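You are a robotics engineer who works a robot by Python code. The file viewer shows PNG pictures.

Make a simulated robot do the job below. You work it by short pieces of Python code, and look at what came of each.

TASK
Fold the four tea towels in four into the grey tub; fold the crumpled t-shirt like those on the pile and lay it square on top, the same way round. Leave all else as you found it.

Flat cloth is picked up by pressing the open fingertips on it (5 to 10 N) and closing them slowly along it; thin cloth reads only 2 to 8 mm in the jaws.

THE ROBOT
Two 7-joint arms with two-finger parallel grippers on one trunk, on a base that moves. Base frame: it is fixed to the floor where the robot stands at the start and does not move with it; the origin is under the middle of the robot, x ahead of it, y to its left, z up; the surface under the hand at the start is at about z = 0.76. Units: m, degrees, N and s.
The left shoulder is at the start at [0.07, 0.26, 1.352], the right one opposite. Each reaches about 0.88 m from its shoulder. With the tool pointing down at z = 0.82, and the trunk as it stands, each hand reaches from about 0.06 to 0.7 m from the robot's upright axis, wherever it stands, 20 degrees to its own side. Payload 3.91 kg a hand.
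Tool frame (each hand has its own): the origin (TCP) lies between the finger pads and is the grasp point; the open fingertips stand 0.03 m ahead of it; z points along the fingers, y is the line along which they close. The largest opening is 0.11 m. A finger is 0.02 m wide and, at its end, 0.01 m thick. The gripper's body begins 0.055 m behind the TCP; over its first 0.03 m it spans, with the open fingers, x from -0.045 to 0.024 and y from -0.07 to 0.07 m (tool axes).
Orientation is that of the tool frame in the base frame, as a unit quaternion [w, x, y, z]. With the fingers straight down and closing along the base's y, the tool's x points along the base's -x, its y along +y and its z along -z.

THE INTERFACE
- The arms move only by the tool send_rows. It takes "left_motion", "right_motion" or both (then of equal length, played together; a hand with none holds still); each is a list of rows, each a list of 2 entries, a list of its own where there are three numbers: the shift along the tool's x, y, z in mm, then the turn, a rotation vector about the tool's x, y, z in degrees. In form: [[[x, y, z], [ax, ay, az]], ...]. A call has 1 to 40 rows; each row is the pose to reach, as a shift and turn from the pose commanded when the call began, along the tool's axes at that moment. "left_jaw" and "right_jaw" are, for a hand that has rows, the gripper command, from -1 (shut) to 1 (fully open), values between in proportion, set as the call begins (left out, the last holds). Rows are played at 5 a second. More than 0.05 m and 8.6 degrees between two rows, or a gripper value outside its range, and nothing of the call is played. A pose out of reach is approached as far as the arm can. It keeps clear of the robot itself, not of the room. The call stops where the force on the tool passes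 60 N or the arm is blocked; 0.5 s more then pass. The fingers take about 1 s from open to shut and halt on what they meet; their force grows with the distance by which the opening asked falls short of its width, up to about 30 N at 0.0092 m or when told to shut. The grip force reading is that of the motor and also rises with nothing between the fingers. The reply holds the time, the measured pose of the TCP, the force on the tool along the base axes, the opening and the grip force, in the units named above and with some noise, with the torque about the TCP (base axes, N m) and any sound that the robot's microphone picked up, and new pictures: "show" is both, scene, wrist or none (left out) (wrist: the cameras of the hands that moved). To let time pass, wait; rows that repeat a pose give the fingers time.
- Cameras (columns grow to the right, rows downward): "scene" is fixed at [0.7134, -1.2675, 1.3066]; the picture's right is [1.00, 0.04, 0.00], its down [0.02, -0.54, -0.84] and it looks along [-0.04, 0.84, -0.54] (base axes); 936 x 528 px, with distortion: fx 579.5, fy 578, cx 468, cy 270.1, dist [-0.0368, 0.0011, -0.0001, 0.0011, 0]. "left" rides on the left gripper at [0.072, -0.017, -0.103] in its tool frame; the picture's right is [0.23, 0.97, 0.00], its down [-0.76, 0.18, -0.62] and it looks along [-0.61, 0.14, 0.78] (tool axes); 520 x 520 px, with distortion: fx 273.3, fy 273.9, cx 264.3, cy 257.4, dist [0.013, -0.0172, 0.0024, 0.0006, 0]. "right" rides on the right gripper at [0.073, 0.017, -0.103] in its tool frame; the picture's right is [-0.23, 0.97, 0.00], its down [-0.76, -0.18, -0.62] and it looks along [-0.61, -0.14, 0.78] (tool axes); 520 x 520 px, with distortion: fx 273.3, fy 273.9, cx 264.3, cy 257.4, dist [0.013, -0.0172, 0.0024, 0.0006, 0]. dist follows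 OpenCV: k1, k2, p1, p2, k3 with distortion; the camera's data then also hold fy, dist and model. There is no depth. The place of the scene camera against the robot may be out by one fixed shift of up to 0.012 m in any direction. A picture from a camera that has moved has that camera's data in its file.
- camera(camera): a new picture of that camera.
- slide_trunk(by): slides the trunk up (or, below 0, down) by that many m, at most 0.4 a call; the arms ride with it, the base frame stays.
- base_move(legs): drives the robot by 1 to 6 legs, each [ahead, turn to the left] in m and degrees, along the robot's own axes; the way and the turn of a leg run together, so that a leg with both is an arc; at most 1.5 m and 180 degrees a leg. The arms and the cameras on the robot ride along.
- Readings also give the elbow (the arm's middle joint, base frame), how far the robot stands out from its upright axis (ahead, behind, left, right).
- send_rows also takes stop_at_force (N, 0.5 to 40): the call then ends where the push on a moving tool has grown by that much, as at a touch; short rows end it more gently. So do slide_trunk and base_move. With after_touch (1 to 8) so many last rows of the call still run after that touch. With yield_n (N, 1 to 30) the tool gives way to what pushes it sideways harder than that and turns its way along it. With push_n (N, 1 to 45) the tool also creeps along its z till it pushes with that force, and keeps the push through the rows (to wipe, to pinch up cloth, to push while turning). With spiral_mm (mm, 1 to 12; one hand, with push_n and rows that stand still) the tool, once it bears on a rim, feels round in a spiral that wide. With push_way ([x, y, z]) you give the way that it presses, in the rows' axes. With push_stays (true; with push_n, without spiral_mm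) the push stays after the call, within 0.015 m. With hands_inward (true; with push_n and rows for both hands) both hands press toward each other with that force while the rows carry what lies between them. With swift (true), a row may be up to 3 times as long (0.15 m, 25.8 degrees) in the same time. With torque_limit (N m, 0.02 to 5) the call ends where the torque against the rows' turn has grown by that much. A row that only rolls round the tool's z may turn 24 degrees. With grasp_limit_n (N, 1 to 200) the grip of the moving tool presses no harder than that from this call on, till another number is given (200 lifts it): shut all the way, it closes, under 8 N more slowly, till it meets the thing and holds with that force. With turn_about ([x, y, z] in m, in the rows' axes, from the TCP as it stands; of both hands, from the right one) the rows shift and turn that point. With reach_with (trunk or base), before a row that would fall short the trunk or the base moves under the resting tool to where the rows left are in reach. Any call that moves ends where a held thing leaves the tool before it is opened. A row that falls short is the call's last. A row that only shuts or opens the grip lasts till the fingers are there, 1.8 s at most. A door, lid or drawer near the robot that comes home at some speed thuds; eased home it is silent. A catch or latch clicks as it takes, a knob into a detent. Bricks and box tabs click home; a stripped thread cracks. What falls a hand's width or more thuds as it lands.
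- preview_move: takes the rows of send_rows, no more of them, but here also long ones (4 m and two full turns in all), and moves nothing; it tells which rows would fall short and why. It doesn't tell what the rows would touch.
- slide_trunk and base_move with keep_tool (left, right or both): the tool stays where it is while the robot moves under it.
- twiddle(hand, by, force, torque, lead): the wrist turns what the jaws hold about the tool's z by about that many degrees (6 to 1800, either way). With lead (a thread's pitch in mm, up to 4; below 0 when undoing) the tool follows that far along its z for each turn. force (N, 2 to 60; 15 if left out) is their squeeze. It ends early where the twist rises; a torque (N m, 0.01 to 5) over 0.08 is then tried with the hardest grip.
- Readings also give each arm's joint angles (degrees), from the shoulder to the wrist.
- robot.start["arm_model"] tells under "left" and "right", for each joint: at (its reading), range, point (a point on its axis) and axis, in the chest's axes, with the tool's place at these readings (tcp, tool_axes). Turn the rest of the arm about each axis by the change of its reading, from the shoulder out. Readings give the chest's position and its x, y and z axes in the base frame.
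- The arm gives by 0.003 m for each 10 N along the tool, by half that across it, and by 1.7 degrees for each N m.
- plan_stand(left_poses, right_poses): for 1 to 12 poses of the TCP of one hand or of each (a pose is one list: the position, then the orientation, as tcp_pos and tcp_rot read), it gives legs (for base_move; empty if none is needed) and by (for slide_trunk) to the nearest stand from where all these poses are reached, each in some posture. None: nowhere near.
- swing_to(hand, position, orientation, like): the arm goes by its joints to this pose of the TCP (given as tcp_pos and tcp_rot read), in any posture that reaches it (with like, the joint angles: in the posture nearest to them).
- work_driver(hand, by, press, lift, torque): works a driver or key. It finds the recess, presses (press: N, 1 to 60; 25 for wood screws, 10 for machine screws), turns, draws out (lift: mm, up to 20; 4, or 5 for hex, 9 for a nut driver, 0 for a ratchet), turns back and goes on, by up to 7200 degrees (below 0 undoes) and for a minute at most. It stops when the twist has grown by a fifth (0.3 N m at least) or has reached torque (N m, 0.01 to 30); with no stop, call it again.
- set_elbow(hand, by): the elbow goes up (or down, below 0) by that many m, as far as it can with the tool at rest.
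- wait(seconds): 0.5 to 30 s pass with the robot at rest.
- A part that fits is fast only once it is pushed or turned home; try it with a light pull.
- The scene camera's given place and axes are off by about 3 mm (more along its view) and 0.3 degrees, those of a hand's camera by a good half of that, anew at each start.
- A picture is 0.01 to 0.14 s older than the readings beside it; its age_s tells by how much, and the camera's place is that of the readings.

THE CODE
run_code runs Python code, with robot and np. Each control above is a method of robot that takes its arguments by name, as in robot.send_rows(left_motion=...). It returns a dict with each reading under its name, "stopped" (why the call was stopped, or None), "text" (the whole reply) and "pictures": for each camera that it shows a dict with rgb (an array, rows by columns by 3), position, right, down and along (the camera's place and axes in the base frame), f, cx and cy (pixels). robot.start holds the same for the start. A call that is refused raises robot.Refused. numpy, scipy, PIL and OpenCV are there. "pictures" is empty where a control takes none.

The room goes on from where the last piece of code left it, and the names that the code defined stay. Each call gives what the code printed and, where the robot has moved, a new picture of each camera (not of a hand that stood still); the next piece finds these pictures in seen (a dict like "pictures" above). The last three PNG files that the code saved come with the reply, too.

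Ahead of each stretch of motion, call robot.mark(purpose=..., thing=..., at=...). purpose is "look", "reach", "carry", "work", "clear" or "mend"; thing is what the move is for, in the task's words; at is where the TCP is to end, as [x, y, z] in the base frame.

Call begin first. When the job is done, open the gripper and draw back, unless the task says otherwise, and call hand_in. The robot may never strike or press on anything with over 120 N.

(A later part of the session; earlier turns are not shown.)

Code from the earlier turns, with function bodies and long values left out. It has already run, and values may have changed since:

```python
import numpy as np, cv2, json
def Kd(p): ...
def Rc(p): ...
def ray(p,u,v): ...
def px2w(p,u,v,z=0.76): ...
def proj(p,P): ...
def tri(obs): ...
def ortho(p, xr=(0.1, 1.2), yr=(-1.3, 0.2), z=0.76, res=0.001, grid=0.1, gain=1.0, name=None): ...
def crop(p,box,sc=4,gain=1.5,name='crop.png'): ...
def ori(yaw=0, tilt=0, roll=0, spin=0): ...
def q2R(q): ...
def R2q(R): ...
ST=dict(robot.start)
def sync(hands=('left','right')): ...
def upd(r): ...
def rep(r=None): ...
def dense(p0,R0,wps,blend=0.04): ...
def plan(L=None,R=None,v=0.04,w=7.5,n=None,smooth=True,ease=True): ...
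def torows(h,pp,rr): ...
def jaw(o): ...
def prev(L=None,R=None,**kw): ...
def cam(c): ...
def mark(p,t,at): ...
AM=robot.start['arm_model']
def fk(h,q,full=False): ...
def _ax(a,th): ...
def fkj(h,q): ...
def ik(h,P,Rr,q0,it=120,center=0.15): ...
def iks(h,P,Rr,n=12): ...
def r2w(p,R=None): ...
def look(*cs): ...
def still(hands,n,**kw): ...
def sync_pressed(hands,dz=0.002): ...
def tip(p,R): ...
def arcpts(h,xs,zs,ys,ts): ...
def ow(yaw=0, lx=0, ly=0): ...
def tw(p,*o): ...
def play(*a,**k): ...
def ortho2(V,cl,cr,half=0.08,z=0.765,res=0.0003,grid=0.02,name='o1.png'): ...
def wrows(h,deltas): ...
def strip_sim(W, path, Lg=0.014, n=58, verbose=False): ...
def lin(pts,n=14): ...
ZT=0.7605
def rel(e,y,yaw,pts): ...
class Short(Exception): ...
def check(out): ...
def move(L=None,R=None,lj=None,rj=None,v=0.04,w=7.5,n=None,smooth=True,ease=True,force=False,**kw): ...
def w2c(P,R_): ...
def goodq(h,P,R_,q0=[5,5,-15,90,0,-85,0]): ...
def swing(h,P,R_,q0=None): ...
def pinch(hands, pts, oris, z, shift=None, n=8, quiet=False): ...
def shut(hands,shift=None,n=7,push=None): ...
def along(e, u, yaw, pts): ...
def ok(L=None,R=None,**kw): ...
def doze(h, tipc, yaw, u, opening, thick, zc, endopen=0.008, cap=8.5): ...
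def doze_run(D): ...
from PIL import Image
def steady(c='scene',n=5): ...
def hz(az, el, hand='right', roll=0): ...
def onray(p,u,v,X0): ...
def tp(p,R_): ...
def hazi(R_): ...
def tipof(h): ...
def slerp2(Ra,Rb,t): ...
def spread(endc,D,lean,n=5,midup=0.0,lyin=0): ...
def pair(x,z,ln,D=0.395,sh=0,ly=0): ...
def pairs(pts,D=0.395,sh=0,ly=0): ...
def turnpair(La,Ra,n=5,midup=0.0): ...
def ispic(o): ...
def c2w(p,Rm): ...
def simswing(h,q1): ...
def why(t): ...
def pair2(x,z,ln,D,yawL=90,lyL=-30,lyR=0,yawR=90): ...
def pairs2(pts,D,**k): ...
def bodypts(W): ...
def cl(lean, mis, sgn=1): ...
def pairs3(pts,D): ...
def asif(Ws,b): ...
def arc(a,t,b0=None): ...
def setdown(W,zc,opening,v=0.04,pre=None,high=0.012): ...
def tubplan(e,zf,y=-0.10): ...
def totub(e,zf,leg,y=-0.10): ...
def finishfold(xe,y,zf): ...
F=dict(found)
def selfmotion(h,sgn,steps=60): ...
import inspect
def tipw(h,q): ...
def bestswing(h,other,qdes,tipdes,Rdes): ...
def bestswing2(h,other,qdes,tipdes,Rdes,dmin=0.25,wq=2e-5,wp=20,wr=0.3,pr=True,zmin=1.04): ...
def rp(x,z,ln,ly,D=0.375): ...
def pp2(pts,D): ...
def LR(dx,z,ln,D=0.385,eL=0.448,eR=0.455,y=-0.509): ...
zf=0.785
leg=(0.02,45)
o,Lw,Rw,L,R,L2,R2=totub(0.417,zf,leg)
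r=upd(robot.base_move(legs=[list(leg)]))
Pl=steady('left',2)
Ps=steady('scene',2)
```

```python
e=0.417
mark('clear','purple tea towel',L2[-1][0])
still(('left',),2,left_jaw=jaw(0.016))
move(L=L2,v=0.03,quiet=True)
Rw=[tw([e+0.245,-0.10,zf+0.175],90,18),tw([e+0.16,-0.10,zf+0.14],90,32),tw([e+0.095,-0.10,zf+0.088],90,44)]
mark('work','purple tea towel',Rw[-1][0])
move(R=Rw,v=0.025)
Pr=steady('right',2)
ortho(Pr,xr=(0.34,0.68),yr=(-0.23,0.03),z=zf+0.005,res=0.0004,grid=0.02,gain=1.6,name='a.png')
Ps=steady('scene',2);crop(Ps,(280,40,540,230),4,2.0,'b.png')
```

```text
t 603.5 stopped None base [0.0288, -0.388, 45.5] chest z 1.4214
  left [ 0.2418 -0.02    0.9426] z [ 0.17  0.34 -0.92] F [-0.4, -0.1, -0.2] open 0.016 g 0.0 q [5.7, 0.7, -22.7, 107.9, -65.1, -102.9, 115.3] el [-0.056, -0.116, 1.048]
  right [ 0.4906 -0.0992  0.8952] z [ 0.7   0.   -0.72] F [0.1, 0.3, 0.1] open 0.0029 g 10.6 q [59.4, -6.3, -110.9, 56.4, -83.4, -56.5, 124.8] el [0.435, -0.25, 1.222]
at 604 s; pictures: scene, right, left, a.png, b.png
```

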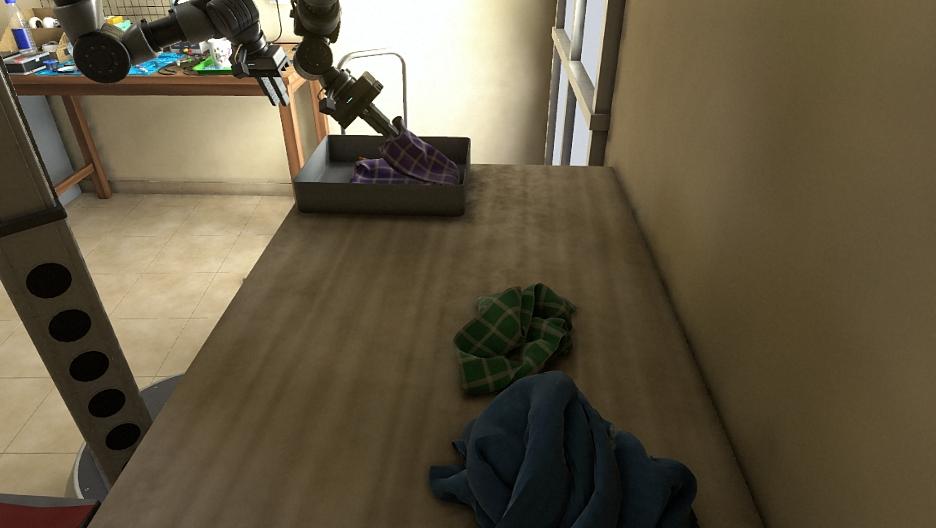

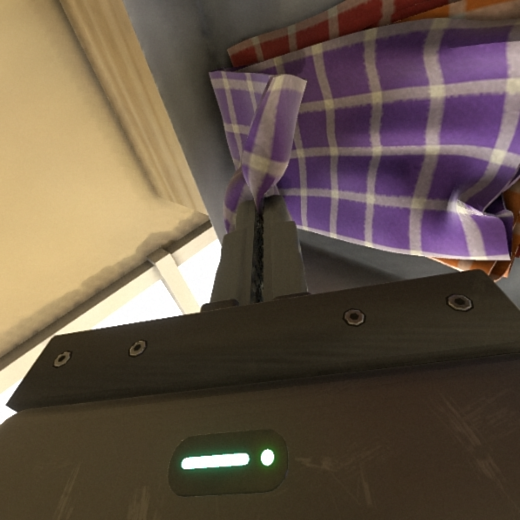

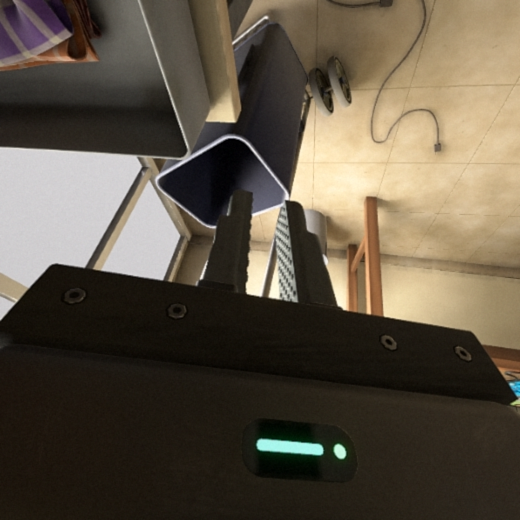

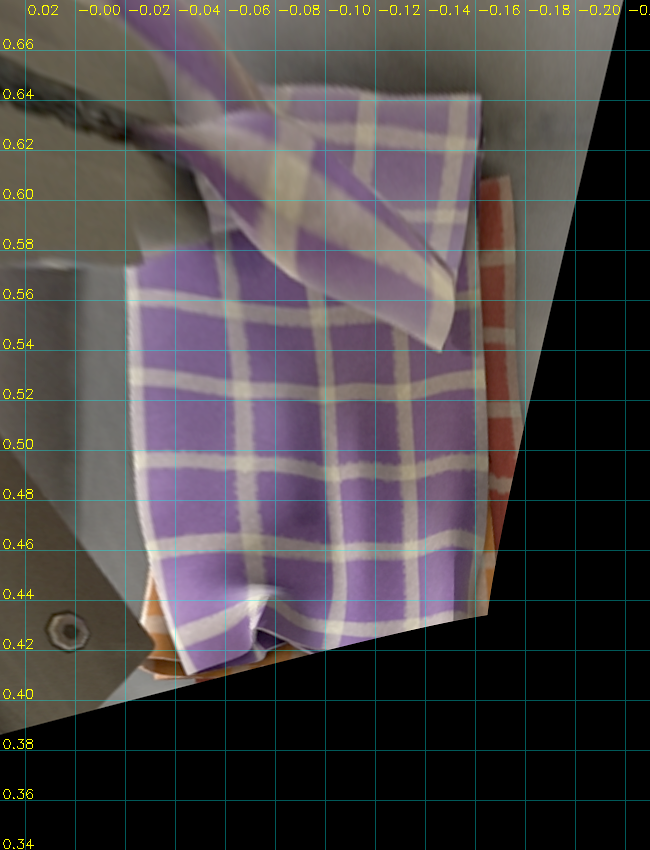

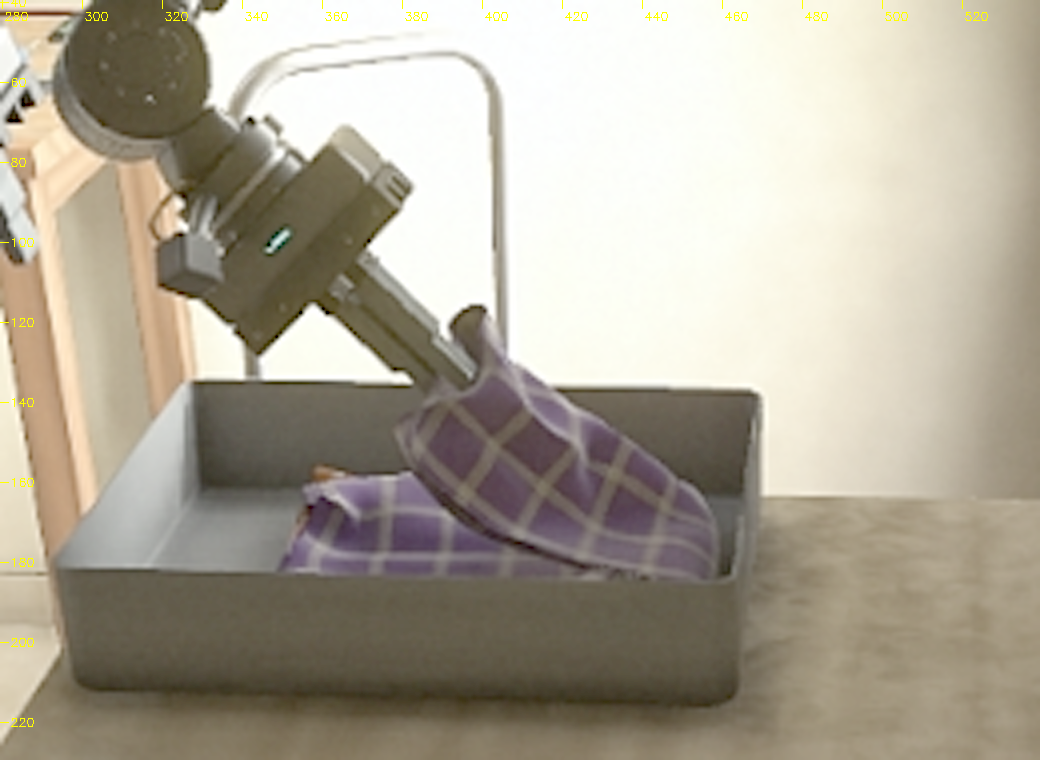

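```python
mark('work','purple tea towel',[0.427,-0.098,0.835])
finishfold(0.427,-0.098,0.788);rep()
```

```text
[array([ 0.367, -0.053,  0.87 ]), array([ 0.341, -0.053,  0.862]), array([ 0.329, -0.053,  0.86 ])]
t 608.9 stopped None base [0.0288, -0.388, 45.5] chest z 1.422
  left [ 0.2418 -0.0199  0.9426] z [ 0.17  0.34 -0.92] F [-0.6, -0.1, -0.2] open 0.016 g 0.0 q [5.7, 0.9, -22.8, 107.8, -65.1, -102.8, 115.5] el [-0.056, -0.116, 1.048]
  right [ 0.4543 -0.1534  0.9294] z [ 0.17  0.14 -0.98] F [0.0, 0.0, 0.3] open 0.0179 g 0.2 q [64.9, 19.3, -100.9, 95.4, -70.2, -37.7, 118.7] el [0.564, -0.357, 1.261]
t 608.9 stopped None base [0.0288, -0.388, 45.5] chest z 1.422
  left [ 0.2418 -0.0199  0.9426] z [ 0.17  0.34 -0.92] F [-0.6, -0.1, -0.2] open 0.016 g 0.0 q [5.7, 0.9, -22.8, 107.8, -65.1, -102.8, 115.5] el [-0.056, -0.116, 1.048]
  right [ 0.4543 -0.1534  0.9294] z [ 0.17  0.14 -0.98] F [0.0, 0.0, 0.3] open 0.0179 g 0.2 q [64.9, 19.3, -100.9, 95.4, -70.2, -37.7, 118.7] el [0.564, -0.357, 1.261]
at 609 s; pictures: scene, right, b.png, a.png
```

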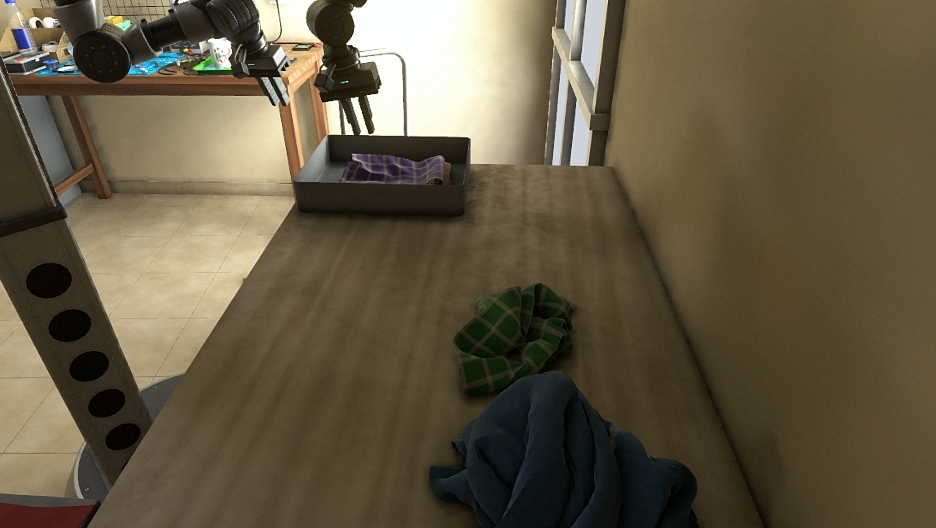

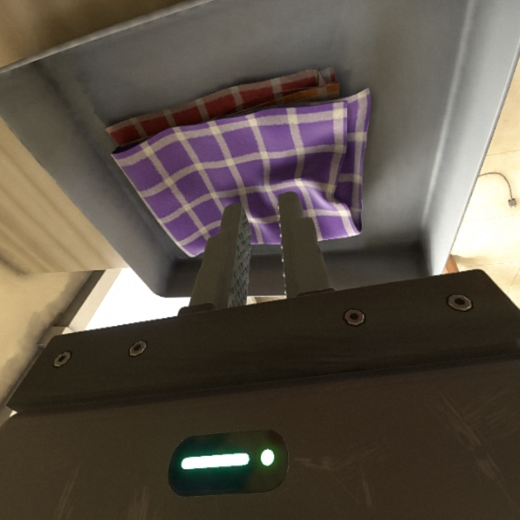

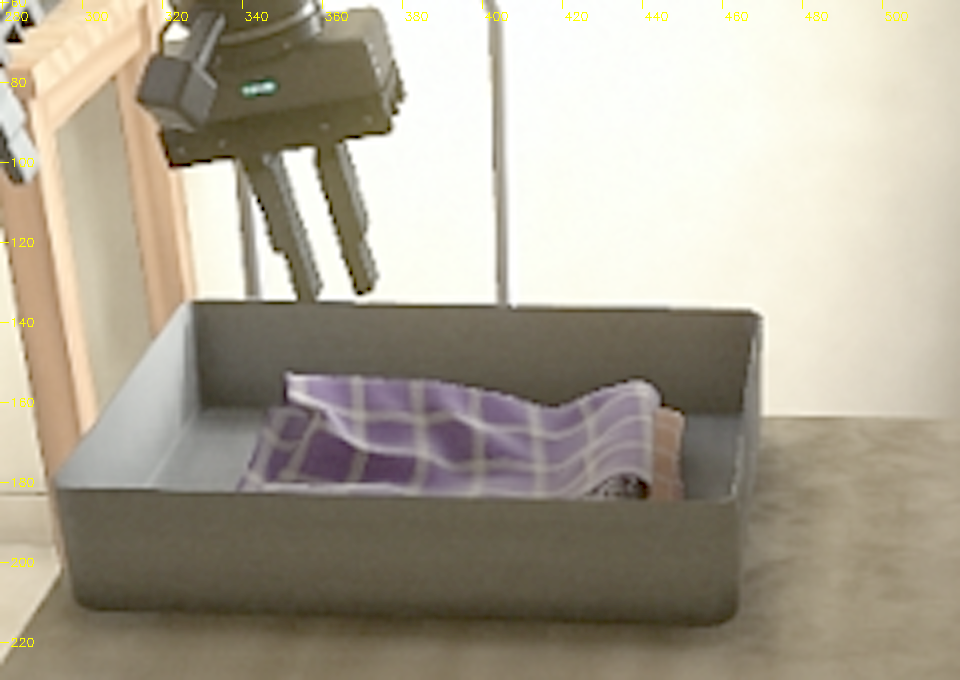

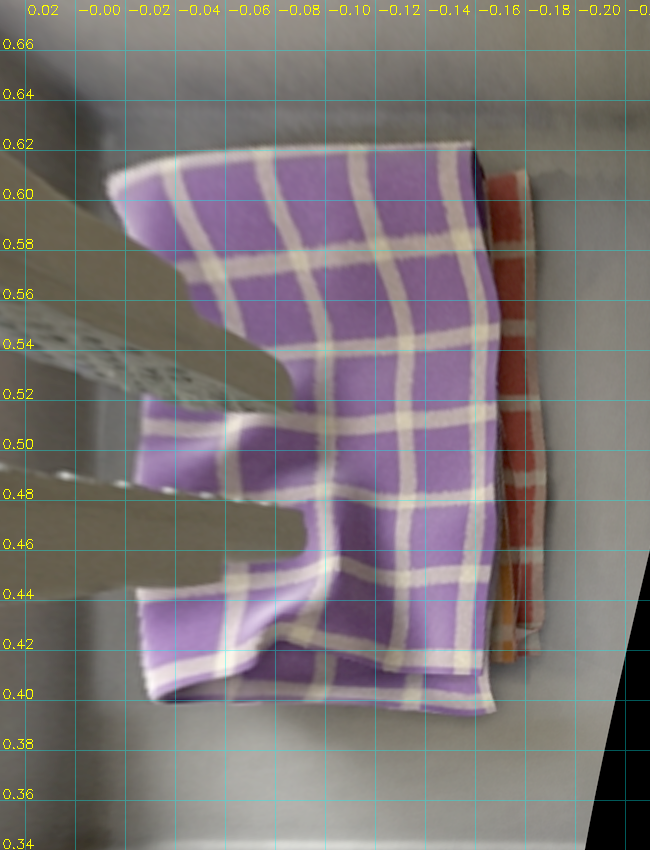

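```python
print(ST['stands out'],ST['trunk travel left (down, up)'],list(F.keys()))
Ps=steady('scene',6);crop(Ps,(440,270,590,405),7,1.8,'a.png')
p=F['P8.left'];print(p['position'],p['along'])
ortho(p,xr=(0.6,0.92),yr=(-0.78,-0.44),z=ZT+0.015,res=0.0004,grid=0.02,gain=1.8,name='b.png');
```

```text
[0.52, 0.28, 0.32, 0.42] [-0.932, 0.008] ['seen.scene', 'seen.right', 'seen.left', 'S0.scene', 'S0.right', 'S0.left', 'P.scene', 'P.left', 'P.right', 'P1.scene', 'P1.right', 'P1.left', 'P2.scene', 'P2.right', 'P2.left', 'P3.scene', 'P3.right', 'P3.left', 'P4.scene', 'P4.right', 'P4.left', 'P5.scene', 'P5.right', 'P5.left', 'P6.scene', 'P6.right', 'P6.left', 'P7.scene', 'P7.right', 'P7.left', 'P8.scene', 'P8.right', 'P8.left', 'P9.scene', 'P9.right', 'P9.left', 'V.left', 'V.right', 'Va.left', 'RED0', 'Lc', 'Sc', 'avg', 'Pa', 'Pb', 'Pr', 'Pl']
[ 0.3407 -0.5183  1.163 ] [ 0.9281 -0.2284 -0.294 ]
at 609 s; pictures: a.png, b.png
```

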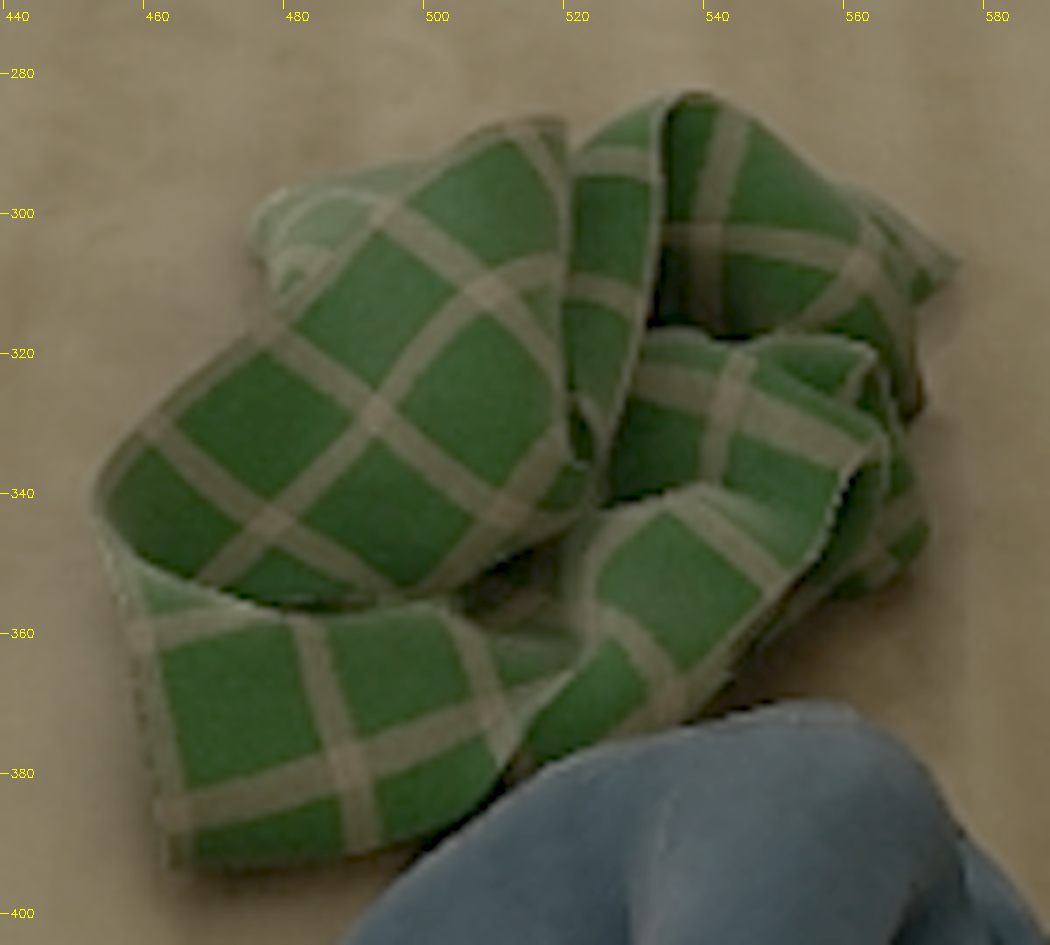

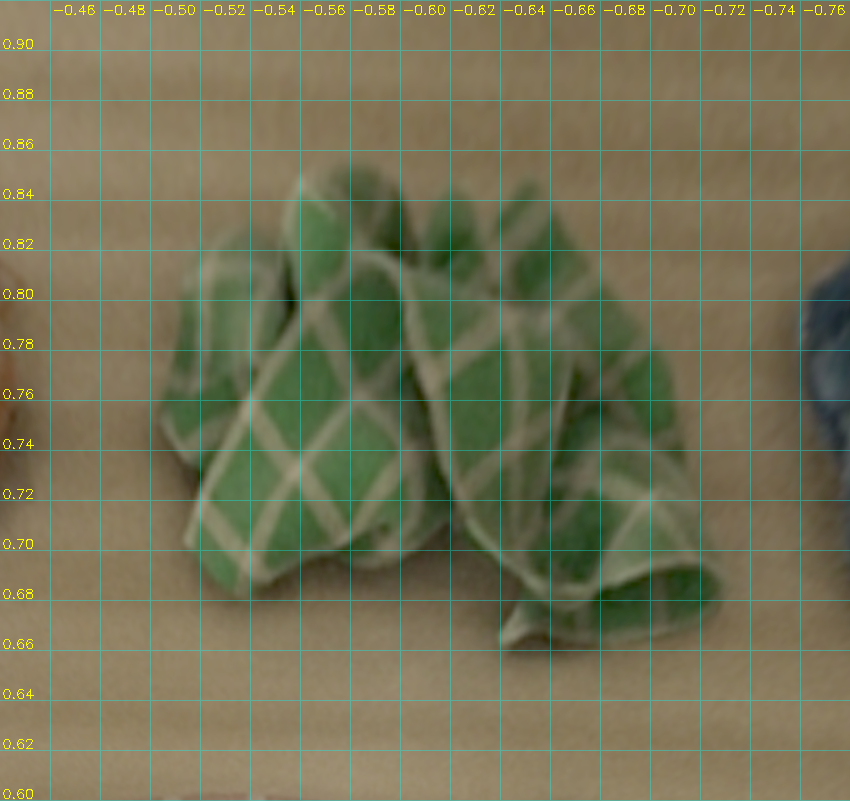

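```python
im=Ps['rgb'].copy();b=ST['robot x, y, heading']
for dx,c in((0,(255,0,0)),(0.1,(0,255,0)),(-0.1,(0,255,255))):
    uv=proj(Ps,np.array([[b[0]+dx,b[1],z] for z in np.arange(0.2,1.2,0.02)]))
    for (u,v),z in zip(uv,np.arange(0.2,1.2,0.02)): cv2.circle(im,(int(u),int(v)),4 if abs(z-0.76)<0.005 else 1,c,-1)
Image.fromarray(cv2.resize(im[:, :400],None,fx=2,fy=2)).save('a.png');print(ST['chest position'],ST['chest axes'])
for h in('left','right'): print(np.round(AM[h]['point'],3).tolist())
```

```text
[0.0292, -0.3906, 1.422] [[0.7027, 0.7115, -0.0002], [-0.7115, 0.7027, -0.0001], [0.0001, 0.0002, 1.0]]
[[0.07, 0.188, 0.0], [0.07, 0.26, 0.0], [0.111, 0.247, -0.105], [0.234, 0.209, -0.338], [0.452, 0.14, -0.292], [0.522, 0.118, -0.266], [0.522, 0.118, -0.322]]
[[0.07, -0.188, 0.0], [0.07, -0.26, 0.0], [0.158, -0.331, 0.005], [0.384, -0.473, 0.008], [0.522, -0.3, -0.067], [0.522, -0.3, -0.145], [0.523, -0.3, -0.2]]
at 609 s; pictures: a.png
```

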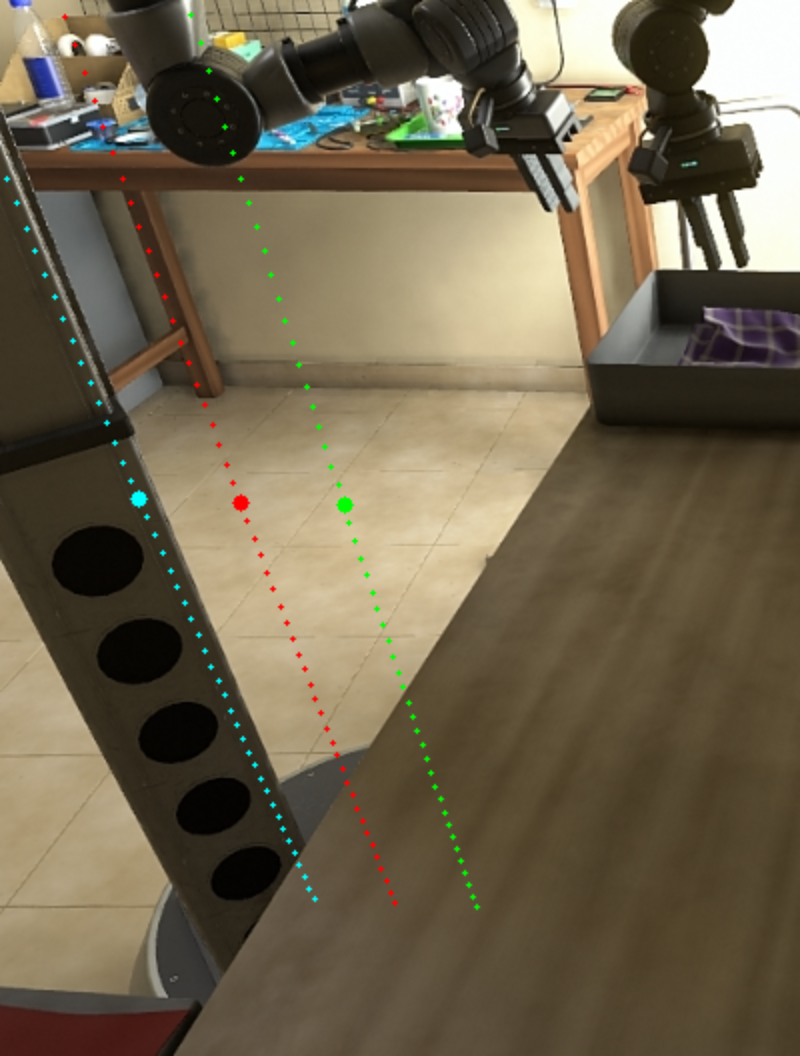

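```python
legs=[[0,-75],[0.2,15]]
b=arc(*legs[0]);b=arc(*legs[1],b0=b);print(b)
mark('reach','green tea towel',[0.63,-0.72,0.93])
r=upd(robot.base_move(legs=legs));sync();rep()
Pl=steady('left',4);Pr=steady('right',4);F['G1.left']=Pl;F['G1.right']=Pr
crop(Pl,(0,0,520,320),2,1.8,'a.png');crop(Pr,(0,0,520,320),2,1.8,'b.png');
```

```text
[np.float64(0.21370765626596477), np.float64(-0.46270754248916224), -14.5]
t 614.2 stopped None base [0.2104, -0.4675, -14.7] chest z 1.4219
  left [ 0.6417 -0.4646  0.9418] z [ 0.38  0.02 -0.92] F [-0.1, 0.4, -0.5] open 0.016 g 0.1 q [5.7, 0.9, -22.8, 107.9, -65.0, -102.8, 115.3] el [0.408, -0.254, 1.048]
  right [ 0.6316 -0.7161  0.9283] z [ 0.21 -0.09 -0.97] F [0.2, 0.0, 0.0] open 0.0179 g 0.0 q [64.8, 19.2, -101.0, 95.6, -70.6, -38.3, 119.1] el [0.509, -0.911, 1.26]
at 614 s; pictures: scene, right, left, a.png, b.png
```

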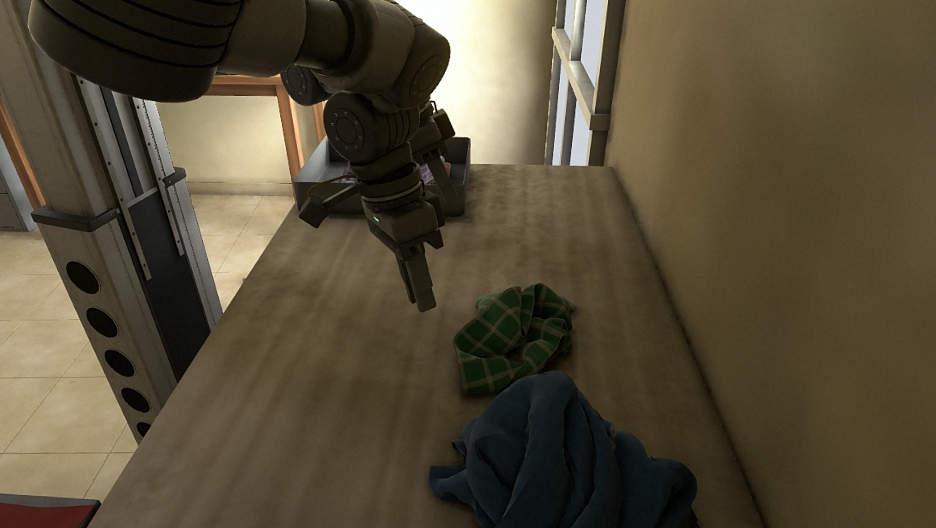

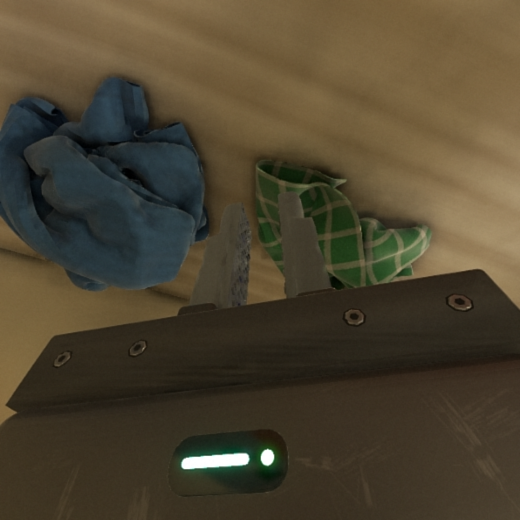

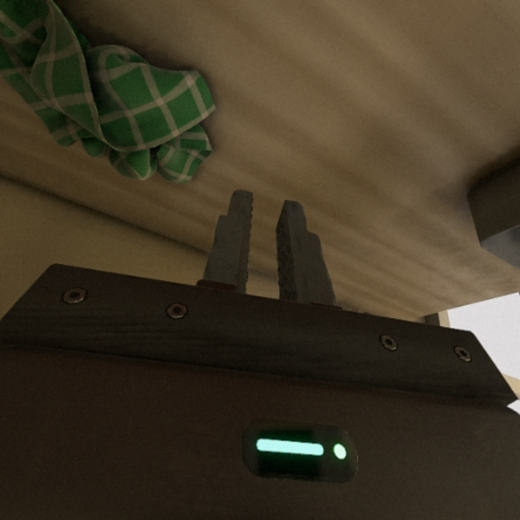

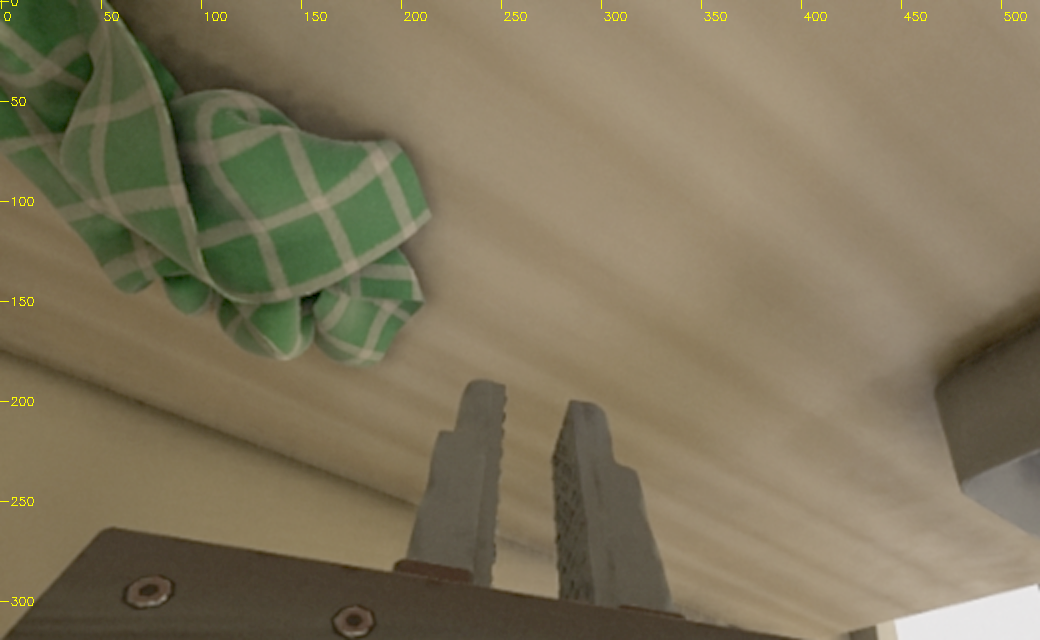

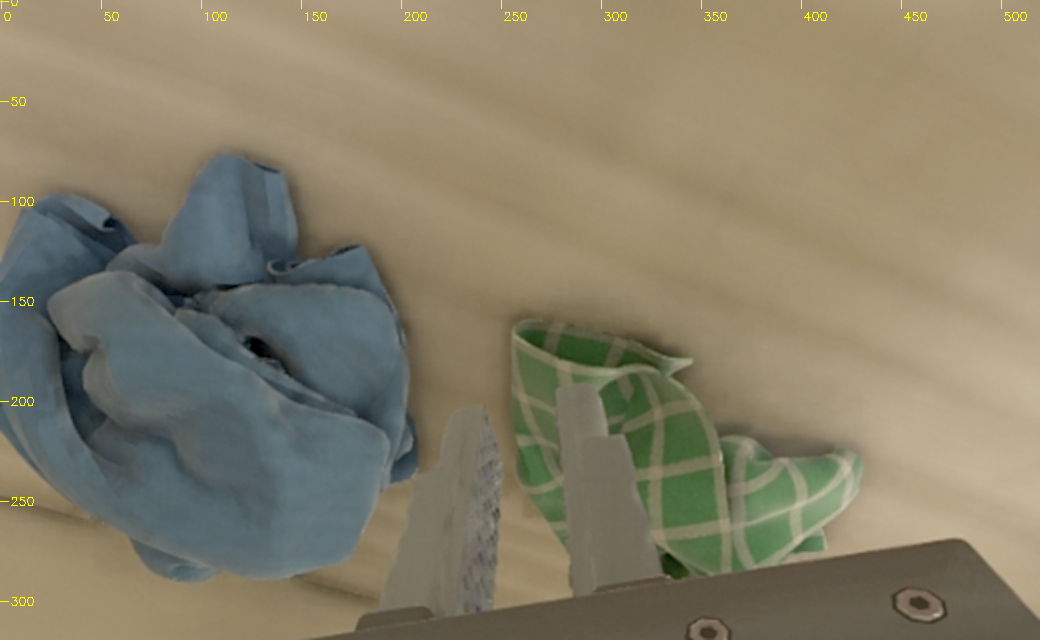

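```python
crop(Pl,(0,0,230,200),5,2.0,'a.png');crop(Pr,(240,140,440,300),5,2.0,'b.png');
Ps=steady('scene',8);F['G1.scene']=Ps
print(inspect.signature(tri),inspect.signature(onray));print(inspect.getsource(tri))
for nm,p in F.items():
    if isinstance(p,dict) and 'position' in p:
        uv=proj(p,np.array([[0.76,-0.6,0.79]]))[0];d=np.array([0.76,-0.6,0.79])-p['position']
        if d@p['along']>0 and 0<uv[0]<p['rgb'].shape[1] and 0<uv[1]<p['rgb'].shape[0] and 'scene' not in nm: print(nm,uv.round(),np.round(p['position'],2))
```

```text
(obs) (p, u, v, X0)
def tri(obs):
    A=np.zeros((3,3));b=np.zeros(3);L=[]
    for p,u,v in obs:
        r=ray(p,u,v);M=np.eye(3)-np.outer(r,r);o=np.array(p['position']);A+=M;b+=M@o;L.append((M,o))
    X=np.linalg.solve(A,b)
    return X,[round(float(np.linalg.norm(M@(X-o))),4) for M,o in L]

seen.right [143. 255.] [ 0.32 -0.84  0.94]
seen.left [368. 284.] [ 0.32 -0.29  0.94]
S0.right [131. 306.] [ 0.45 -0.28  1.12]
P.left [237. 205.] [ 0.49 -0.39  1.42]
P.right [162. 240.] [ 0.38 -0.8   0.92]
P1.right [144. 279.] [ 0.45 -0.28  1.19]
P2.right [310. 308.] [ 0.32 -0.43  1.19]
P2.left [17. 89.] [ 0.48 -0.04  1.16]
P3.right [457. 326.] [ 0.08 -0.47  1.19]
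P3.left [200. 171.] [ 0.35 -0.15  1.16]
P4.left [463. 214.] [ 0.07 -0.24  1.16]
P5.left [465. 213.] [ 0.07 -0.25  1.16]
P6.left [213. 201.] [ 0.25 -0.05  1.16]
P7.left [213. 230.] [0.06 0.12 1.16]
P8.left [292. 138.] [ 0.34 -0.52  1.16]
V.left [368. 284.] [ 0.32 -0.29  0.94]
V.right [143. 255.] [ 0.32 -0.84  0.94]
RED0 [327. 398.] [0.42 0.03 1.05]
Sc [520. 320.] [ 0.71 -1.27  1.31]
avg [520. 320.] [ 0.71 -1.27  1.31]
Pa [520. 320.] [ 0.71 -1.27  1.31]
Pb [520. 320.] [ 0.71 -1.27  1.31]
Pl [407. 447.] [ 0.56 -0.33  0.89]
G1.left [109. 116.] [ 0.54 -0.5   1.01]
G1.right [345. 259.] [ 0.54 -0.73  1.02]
at 614 s; pictures: a.png, b.png
```

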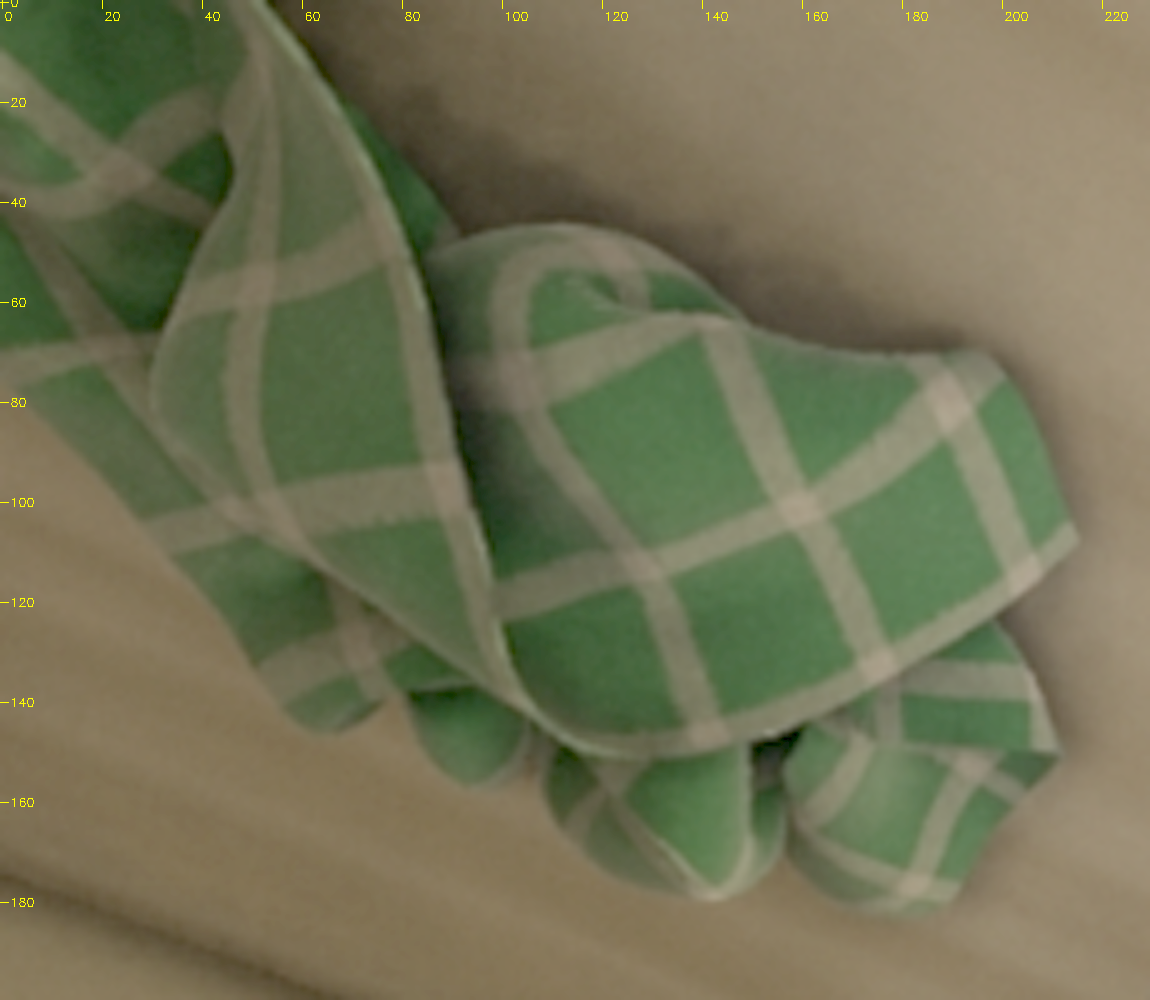

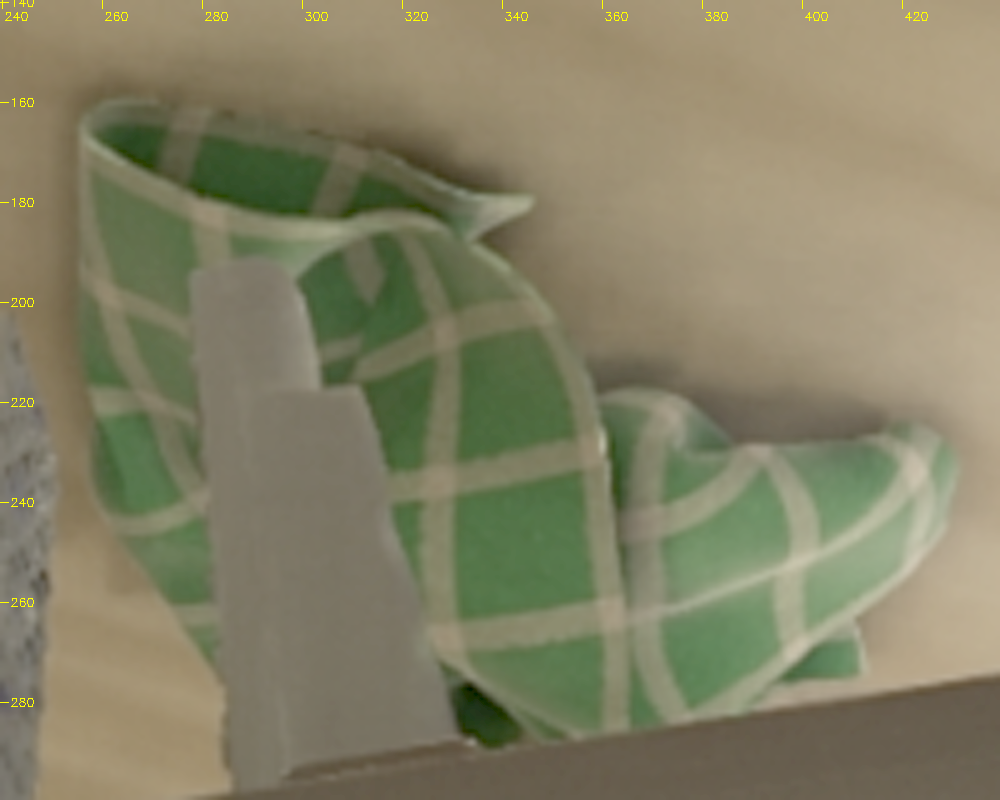

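```python
pts={'s7':[(Pr,358,230),(Pl,75,47)],'s8':[(Pr,362,262),(Pl,90,98)],'s11':[(Pr,397,268),(Pl,175,132)],'s12':[(Pr,422,250),(Pl,203,115)],'D':[(Pr,428,245),(Pl,214,107)],'x':[(Pr,423,233),(Pl,190,80)],'x2':[(Pr,401,252),(Pl,159,101)]}
X={k:tri(v) for k,v in pts.items()}
for k,v in X.items(): print(k,v[0].round(4),v[1],'scene',proj(Ps,v[0][None]).round(0),'P8',proj(F['P8.left'],v[0][None]).round(0))
print(np.linalg.norm(X['s7'][0]-X['s8'][0]),np.linalg.norm(X['s11'][0]-X['s12'][0]),np.linalg.norm(X['D'][0]-X['s12'][0]))
for nm,uv in dict(A=(346,180),s1=(308,170),s2=(276,162),f=(257,164)).items(): print(nm,px2w(Pr,*uv,ZT+0.003).round(3),px2w(Pr,*uv,ZT+0.012).round(3))
crop(F['P8.left'],(230,80,350,180),8,2.0,'a.png');crop(F['V.right'],(90,215,210,290),8,2.0,'b.png');crop(F['V.left'],(310,245,430,320),8,2.0,'c.png');
```

```text
s7 [ 0.7006 -0.6179  0.8035] [0.0017, 0.0017] scene [[479. 319.]] P8 [[277. 120.]]
s8 [ 0.7242 -0.6013  0.8202] [0.0021, 0.0021] scene [[496. 303.]] P8 [[288. 137.]]
s11 [ 0.7455 -0.54    0.7892] [0.0024, 0.0024] scene [[510. 296.]] P8 [[325. 131.]]
s12 [ 0.7226 -0.5215  0.7742] [0.0009, 0.0009] scene [[494. 296.]] P8 [[336. 113.]]
D [ 0.717  -0.515   0.7662] [0.0026, 0.0026] scene [[491. 298.]] P8 [[341. 107.]]
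x [ 0.6977 -0.5399  0.7762] [0.0022, 0.0022] scene [[478. 302.]] P8 [[325. 103.]]
x2 [ 0.7165 -0.557   0.7952] [0.0021, 0.0021] scene [[491. 299.]] P8 [[314. 121.]]
0.0333286995241481 0.03303226654138556 0.011733253308260212
A [ 0.678 -0.641  0.764] [ 0.673 -0.644  0.772]
s1 [ 0.682 -0.681  0.764] [ 0.677 -0.683  0.772]
s2 [ 0.685 -0.714  0.764] [ 0.68  -0.715  0.772]
f [ 0.694 -0.732  0.764] [ 0.688 -0.732  0.772]
at 614 s; pictures: a.png, b.png, c.png
```

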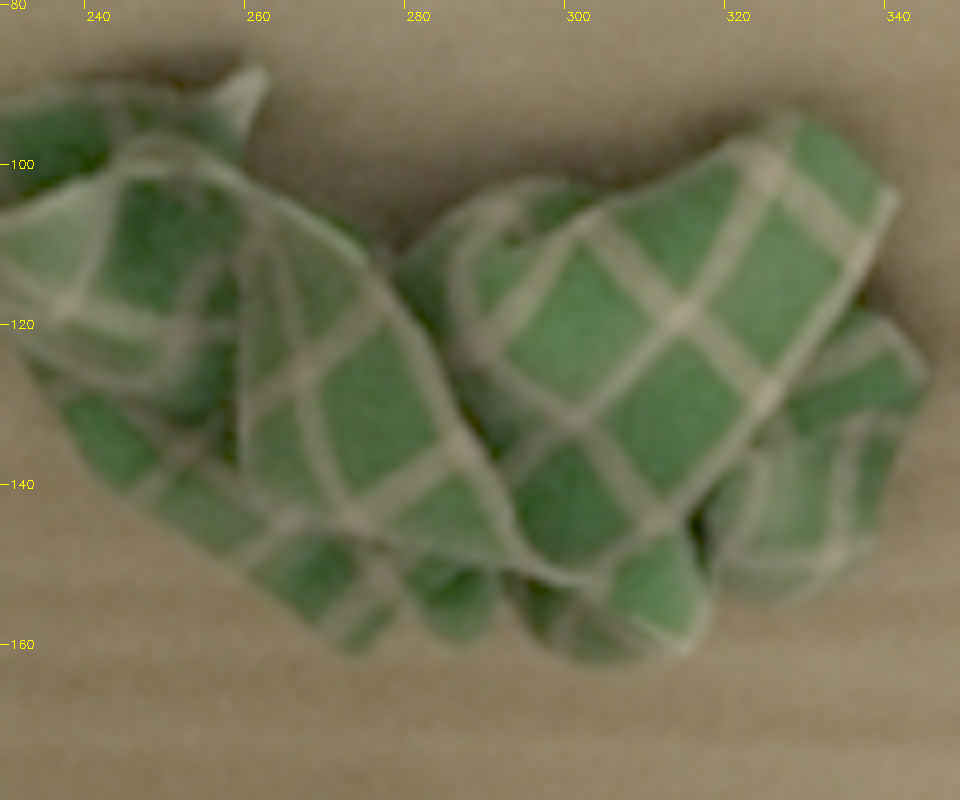

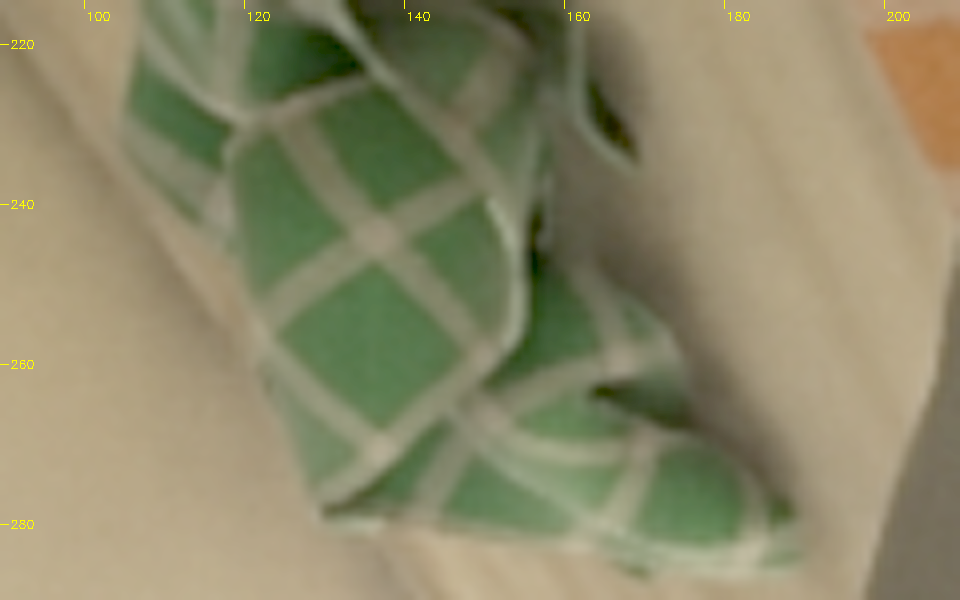

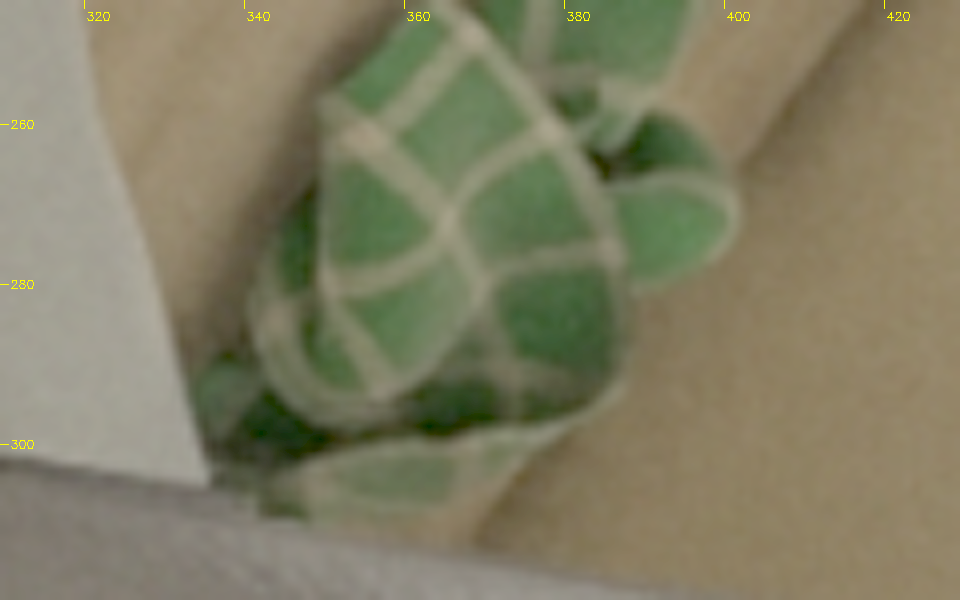

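```python
V=F['V.right'];P8=F['P8.left']
print(tri([(Pr,346,180),(V,169,235),(P8,262,88)]))
print(tri([(Pr,346,180),(V,169,235)]))
print(tri([(Pr,320,184),(Ps,453,340)]))
print(tri([(Pr,281,184),(Ps,460,360)]),tri([(Pr,257,165),(Ps,464,391)]),tri([(Pr,348,202),(Ps,461,331)]))
crop(V,(90,150,210,290),7,2.0,'a.png')
ortho(Pr,xr=(0.62,0.78),yr=(-0.76,-0.58),z=ZT+0.01,res=0.0002,grid=0.01,gain=1.8,name='b.png');
ortho(Pl,xr=(0.65,0.80),yr=(-0.62,-0.46),z=ZT+0.008,res=0.0002,grid=0.01,gain=1.8,name='c.png');
```

```text
(array([ 0.67432399, -0.64444365,  0.76795908]), [0.002, 0.0035, 0.0043])
(array([ 0.6755821 , -0.64506323,  0.76988698]), [0.0017, 0.0017])
(array([ 0.66647155, -0.67443963,  0.8088474 ]), [0.0015, 0.0015])
(array([ 0.6790998 , -0.70660111,  0.80481694]), [0.0007, 0.0007]) (array([ 0.68589981, -0.73221055,  0.77575532]), [0.0013, 0.0013]) (array([ 0.67698318, -0.64237143,  0.80097027]), [0.0009, 0.0009])
at 614 s; pictures: a.png, b.png, c.png
```

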